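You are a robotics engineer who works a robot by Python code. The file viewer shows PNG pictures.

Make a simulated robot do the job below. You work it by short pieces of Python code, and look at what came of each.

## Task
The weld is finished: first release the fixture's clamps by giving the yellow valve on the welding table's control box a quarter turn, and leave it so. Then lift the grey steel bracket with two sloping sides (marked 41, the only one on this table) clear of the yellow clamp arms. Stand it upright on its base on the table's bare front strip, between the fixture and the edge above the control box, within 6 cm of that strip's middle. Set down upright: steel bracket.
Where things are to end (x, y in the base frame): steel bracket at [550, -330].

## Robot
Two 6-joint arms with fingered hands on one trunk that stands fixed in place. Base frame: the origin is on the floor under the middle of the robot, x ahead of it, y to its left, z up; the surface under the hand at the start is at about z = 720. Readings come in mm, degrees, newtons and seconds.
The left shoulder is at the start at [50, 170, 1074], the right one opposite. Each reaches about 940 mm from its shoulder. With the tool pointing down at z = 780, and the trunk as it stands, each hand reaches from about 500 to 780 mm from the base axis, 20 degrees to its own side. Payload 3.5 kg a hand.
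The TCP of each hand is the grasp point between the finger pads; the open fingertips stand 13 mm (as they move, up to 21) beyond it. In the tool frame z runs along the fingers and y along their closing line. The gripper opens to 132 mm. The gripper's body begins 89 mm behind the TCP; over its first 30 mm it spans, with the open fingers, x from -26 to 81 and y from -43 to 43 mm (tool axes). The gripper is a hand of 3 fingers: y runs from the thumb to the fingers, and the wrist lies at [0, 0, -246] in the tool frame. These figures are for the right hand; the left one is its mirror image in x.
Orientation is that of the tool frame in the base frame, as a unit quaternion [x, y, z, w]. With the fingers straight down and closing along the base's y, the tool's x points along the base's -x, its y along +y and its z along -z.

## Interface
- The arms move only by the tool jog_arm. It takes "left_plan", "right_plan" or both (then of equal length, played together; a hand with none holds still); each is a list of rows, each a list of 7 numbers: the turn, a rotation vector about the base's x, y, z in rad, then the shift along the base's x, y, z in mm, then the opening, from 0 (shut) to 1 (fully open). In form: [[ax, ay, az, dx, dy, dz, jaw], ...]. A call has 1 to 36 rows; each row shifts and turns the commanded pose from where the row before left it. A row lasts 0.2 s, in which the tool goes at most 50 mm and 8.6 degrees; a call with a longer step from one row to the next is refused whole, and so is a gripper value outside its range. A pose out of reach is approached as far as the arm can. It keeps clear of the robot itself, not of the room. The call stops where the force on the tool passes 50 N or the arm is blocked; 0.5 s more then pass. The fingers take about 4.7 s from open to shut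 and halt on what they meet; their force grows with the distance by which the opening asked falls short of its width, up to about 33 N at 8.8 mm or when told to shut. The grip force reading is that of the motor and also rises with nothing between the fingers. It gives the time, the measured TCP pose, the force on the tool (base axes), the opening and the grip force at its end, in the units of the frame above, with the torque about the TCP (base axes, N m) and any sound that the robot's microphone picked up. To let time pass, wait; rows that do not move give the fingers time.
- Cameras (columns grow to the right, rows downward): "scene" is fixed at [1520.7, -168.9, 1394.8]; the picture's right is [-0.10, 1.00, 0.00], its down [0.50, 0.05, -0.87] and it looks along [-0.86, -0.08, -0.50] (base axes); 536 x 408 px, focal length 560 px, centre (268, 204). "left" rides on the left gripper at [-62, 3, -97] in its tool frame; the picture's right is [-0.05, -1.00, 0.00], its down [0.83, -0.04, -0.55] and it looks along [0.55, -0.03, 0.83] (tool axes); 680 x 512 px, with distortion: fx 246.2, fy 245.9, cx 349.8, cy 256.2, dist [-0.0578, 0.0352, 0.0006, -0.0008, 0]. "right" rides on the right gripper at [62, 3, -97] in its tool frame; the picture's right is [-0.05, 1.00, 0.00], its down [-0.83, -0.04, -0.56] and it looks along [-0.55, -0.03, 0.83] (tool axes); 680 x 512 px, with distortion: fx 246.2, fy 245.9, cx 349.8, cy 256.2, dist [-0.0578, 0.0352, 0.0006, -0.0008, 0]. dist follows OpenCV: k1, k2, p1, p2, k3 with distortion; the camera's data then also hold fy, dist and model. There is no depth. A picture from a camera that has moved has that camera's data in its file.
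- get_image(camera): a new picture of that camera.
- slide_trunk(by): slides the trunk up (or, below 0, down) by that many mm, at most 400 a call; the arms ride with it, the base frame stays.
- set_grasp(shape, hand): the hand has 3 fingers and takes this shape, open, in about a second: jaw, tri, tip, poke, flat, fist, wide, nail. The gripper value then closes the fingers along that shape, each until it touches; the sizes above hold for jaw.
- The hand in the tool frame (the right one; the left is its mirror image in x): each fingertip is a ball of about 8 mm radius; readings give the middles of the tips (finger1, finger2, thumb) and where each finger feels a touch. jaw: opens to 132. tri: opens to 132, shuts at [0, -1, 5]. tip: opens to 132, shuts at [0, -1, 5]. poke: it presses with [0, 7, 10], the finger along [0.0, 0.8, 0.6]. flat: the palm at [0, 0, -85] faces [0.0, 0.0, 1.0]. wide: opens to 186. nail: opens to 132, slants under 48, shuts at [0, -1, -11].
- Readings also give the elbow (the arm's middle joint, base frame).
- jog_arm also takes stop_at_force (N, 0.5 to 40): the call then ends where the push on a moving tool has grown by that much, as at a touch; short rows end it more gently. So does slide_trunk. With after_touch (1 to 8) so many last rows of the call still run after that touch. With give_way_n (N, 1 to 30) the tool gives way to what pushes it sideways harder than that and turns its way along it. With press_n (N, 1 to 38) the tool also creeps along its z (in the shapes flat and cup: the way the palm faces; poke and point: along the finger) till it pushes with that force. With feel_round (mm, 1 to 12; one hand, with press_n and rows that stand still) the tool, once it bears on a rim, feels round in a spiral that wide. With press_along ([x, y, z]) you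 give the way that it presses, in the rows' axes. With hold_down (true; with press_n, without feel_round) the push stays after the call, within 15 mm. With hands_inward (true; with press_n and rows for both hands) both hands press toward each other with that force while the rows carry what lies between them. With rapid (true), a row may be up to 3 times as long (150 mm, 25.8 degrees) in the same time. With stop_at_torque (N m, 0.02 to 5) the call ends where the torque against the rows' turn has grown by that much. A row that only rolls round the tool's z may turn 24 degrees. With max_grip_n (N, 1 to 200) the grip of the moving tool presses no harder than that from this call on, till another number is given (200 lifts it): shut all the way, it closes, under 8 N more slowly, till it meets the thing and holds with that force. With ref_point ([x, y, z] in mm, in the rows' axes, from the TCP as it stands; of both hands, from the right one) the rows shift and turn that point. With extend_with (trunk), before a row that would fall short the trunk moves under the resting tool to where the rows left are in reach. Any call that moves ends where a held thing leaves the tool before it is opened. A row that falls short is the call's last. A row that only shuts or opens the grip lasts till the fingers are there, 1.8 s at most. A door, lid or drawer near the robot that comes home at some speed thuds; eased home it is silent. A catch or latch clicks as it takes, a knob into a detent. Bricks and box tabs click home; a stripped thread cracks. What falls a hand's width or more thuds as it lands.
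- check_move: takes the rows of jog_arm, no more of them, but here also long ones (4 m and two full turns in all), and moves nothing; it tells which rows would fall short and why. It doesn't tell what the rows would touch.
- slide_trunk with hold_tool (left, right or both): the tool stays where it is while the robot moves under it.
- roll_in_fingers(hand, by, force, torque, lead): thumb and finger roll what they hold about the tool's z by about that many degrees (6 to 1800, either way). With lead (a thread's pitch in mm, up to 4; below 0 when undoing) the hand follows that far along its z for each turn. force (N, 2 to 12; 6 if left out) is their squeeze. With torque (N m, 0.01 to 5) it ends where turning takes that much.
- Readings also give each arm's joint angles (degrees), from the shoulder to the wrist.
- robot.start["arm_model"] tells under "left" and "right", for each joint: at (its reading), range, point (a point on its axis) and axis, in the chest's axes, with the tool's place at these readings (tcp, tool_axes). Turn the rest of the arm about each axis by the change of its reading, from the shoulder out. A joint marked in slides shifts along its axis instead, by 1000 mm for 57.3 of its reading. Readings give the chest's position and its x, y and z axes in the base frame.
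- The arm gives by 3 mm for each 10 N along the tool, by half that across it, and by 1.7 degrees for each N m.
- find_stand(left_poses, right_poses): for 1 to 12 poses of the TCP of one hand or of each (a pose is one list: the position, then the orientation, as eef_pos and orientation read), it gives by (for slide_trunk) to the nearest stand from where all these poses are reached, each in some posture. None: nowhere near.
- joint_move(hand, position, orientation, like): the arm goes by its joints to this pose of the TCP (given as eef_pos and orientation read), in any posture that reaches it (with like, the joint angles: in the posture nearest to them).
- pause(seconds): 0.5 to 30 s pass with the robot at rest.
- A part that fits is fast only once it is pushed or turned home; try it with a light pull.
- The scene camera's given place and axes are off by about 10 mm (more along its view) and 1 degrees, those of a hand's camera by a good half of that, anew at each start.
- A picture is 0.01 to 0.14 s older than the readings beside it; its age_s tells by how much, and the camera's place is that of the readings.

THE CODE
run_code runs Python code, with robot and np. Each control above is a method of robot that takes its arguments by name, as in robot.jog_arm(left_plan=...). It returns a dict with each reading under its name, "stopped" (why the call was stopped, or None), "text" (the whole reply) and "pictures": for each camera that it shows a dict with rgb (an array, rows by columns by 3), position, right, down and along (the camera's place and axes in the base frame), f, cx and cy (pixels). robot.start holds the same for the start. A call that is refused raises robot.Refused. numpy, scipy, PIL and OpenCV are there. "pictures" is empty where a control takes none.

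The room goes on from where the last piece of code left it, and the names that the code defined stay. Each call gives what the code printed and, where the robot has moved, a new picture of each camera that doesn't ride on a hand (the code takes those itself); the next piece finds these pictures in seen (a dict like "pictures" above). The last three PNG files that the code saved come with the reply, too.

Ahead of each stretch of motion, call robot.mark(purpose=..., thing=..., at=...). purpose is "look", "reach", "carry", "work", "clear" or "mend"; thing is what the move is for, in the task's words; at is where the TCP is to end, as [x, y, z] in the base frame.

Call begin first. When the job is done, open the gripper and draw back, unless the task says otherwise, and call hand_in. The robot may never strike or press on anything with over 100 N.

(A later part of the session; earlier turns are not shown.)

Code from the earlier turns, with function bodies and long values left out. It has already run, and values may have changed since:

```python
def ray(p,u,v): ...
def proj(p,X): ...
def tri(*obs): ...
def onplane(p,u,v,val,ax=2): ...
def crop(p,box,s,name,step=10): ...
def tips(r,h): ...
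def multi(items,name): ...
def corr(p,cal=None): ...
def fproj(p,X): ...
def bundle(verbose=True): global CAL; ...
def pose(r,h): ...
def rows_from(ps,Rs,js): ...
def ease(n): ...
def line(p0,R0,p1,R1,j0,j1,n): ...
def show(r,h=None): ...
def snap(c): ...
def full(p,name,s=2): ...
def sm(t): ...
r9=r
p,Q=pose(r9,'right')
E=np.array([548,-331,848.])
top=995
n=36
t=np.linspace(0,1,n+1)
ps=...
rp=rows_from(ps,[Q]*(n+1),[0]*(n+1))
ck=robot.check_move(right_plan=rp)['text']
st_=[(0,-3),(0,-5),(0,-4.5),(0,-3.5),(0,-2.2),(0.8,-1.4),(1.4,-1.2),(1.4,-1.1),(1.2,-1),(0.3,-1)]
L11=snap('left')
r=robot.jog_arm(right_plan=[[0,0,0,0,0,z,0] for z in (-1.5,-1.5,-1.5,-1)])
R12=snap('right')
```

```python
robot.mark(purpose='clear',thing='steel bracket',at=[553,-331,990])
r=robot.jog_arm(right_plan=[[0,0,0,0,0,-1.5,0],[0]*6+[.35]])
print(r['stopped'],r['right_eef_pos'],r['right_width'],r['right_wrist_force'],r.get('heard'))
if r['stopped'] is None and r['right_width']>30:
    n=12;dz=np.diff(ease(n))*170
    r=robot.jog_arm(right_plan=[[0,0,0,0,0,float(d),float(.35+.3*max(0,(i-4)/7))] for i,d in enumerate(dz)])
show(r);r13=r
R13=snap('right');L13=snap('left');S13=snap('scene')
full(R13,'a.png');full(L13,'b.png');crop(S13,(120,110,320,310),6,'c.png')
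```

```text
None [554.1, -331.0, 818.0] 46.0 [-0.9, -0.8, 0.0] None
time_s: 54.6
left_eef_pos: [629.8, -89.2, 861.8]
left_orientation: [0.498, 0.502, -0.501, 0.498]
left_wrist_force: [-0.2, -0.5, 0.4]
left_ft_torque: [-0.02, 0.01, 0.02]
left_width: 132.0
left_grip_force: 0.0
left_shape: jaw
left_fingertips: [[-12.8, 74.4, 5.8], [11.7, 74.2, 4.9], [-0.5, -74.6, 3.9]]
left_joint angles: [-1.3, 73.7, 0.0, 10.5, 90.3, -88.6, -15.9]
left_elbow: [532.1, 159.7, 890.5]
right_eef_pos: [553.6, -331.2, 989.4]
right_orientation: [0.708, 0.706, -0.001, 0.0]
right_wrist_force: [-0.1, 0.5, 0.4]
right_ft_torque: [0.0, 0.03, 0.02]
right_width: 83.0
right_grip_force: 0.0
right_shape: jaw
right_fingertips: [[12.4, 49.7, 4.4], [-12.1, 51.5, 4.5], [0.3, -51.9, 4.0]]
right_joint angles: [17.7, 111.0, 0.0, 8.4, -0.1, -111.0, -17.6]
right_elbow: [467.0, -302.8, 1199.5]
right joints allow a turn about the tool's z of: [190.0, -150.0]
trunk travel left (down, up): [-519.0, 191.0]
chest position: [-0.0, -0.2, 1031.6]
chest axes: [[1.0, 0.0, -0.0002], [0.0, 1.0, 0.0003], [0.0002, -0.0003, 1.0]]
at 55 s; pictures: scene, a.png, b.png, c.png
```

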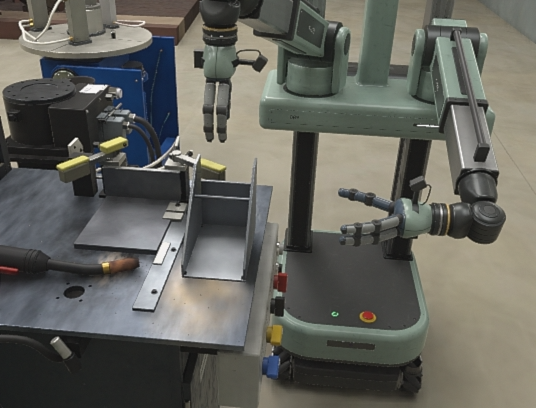

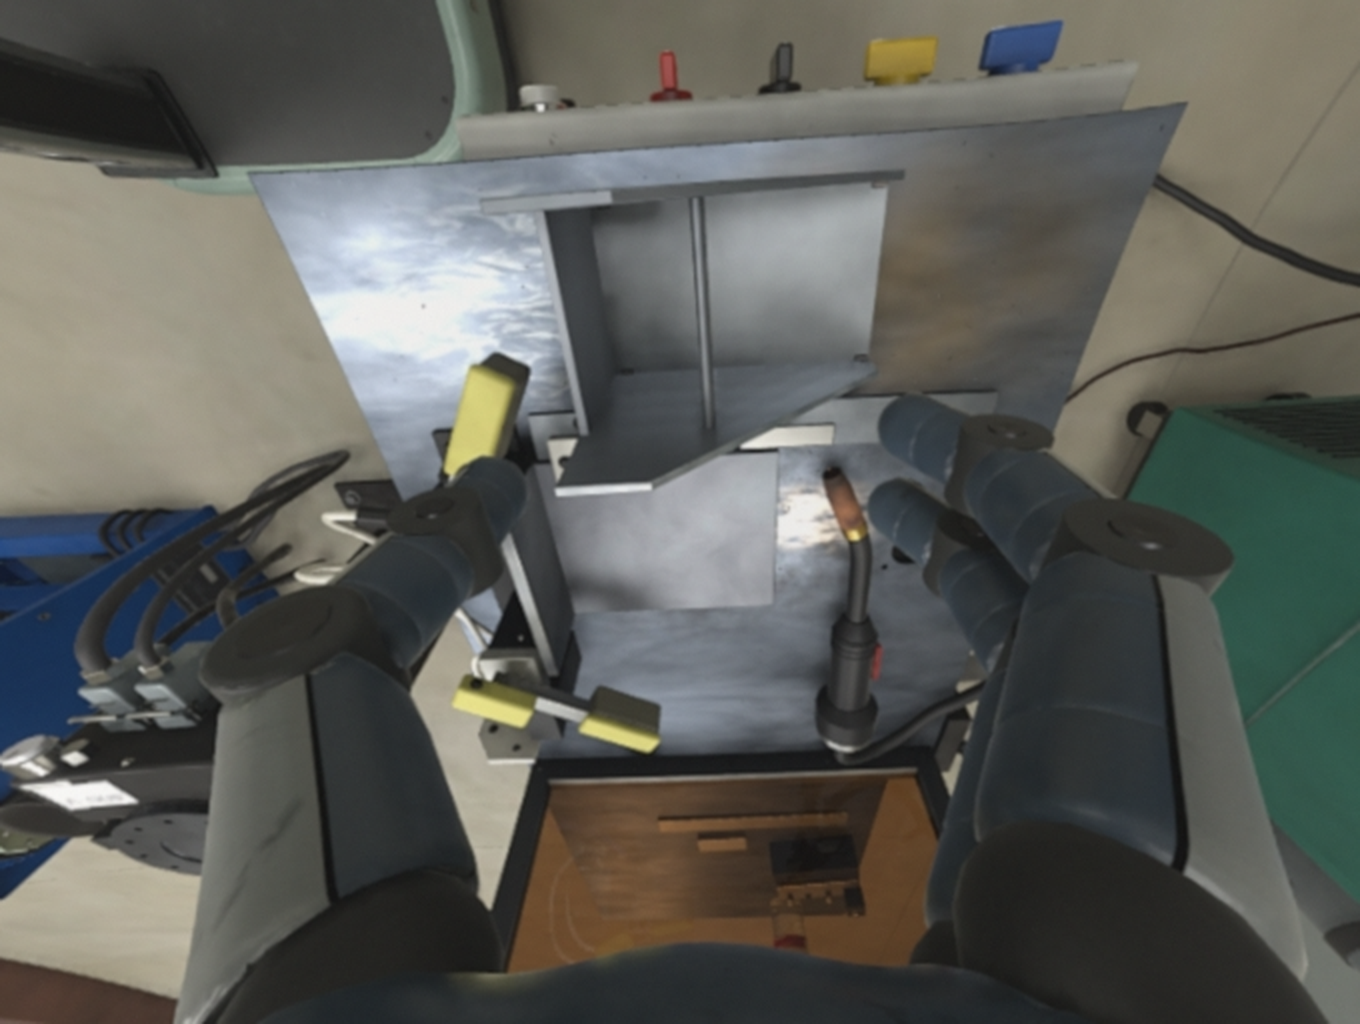

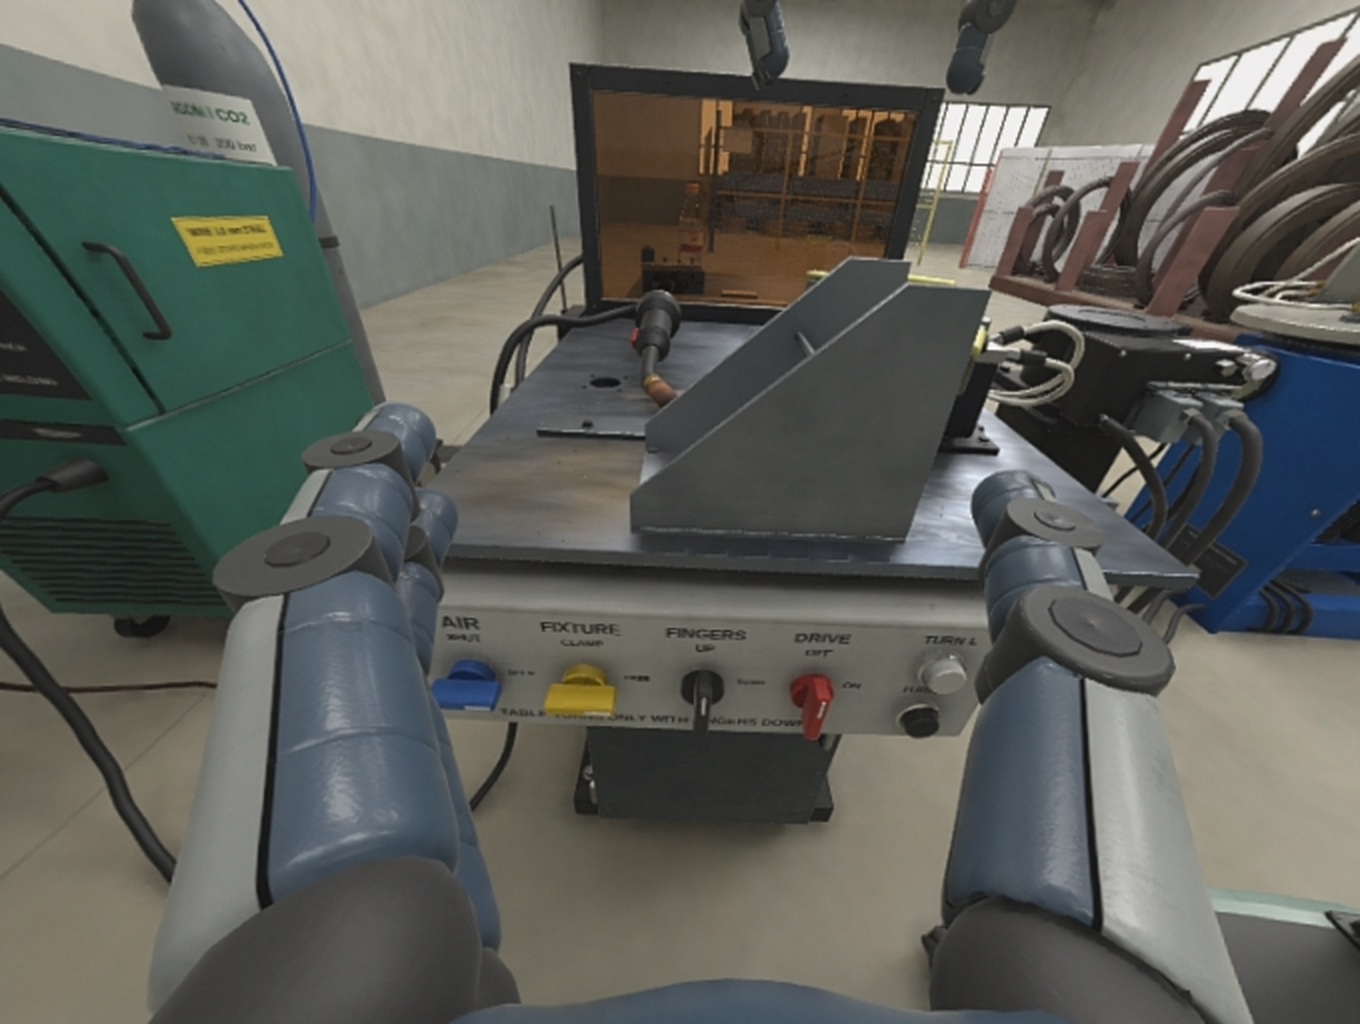

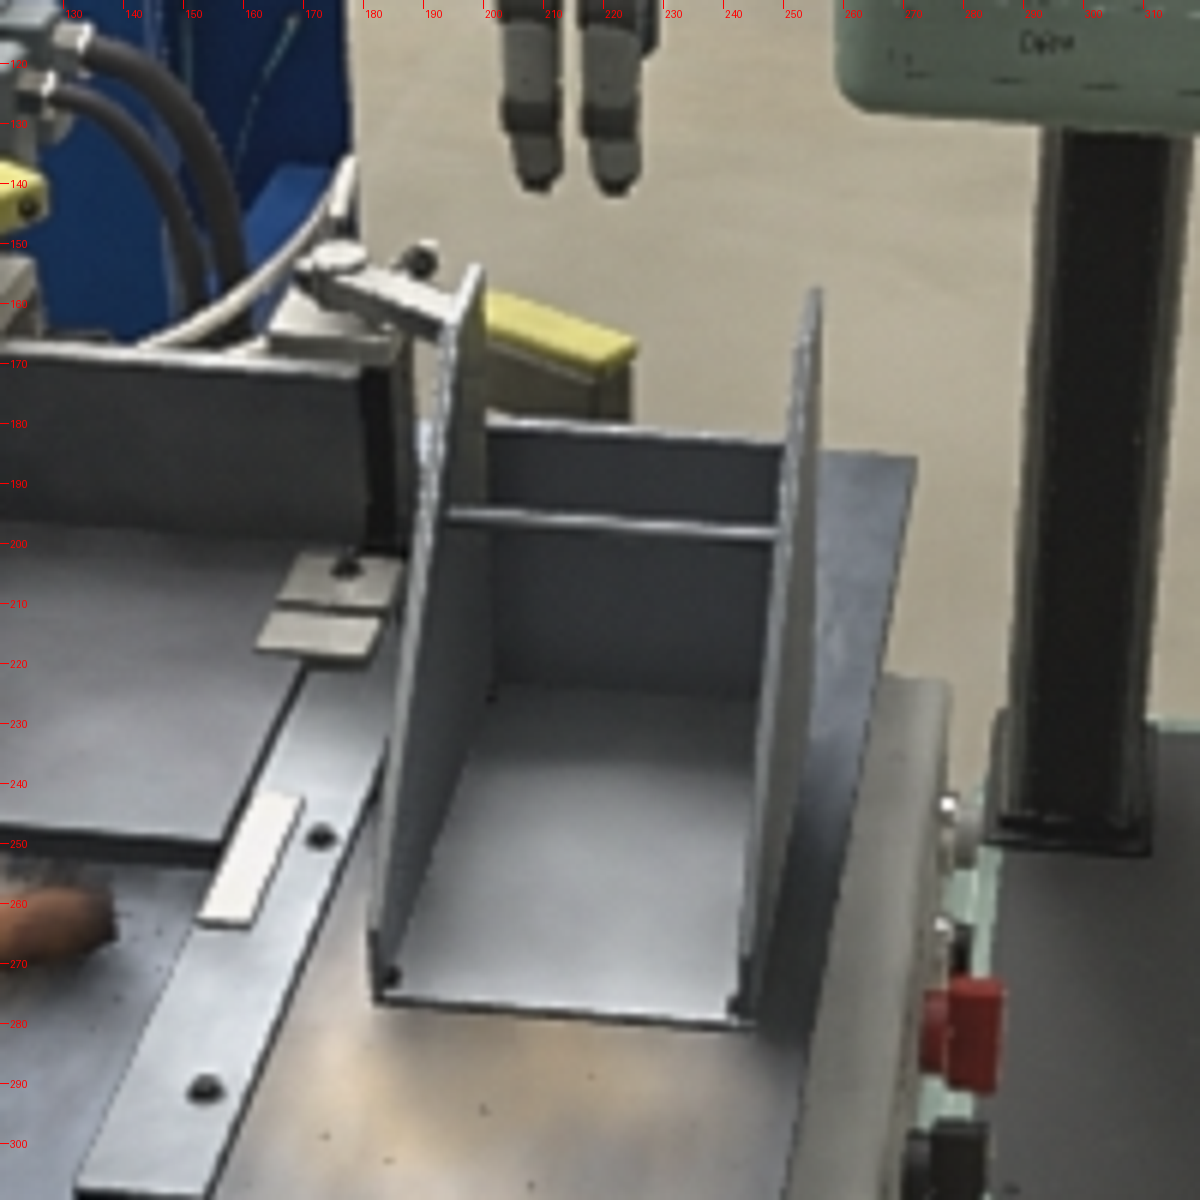

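```python
cs,cl,cr=corr(S13),corr(L13),corr(R13)
a=tri((cs,244.5,281.3),(cl,315.5,266))[0];b=onplane(cs,182,277,a[2]);c_=onplane(cl,452.5,270.5,a[2])
print(a,b,c_)
m=(b+c_)/2;print('base centre',m,np.linalg.norm(m[:2]-[550,-330]))
print('tops',tri((cs,255.3,157.5),(cl,495,145),(cr,240,103)),tri((cs,198.8,153.3),(cl,454,130.5),(cr,278,245)))
```

```text
[ 675.6 -267.1  721.2] [ 679.  -386.4  721.2] [ 480.5 -271.2  721.2]
base centre [ 579.75 -328.8   721.2 ] 29.774191844616034
tops (array([ 480.5, -271.6,  888.4]), [0.6, 0.5, 0.6]) (array([ 483. , -388.1,  889.7]), [0.4, 1.0, 0.7])
at 55 s; pictures: none, as the robot has not moved
```

Request:
hand_in()

```text
Handed in.
```

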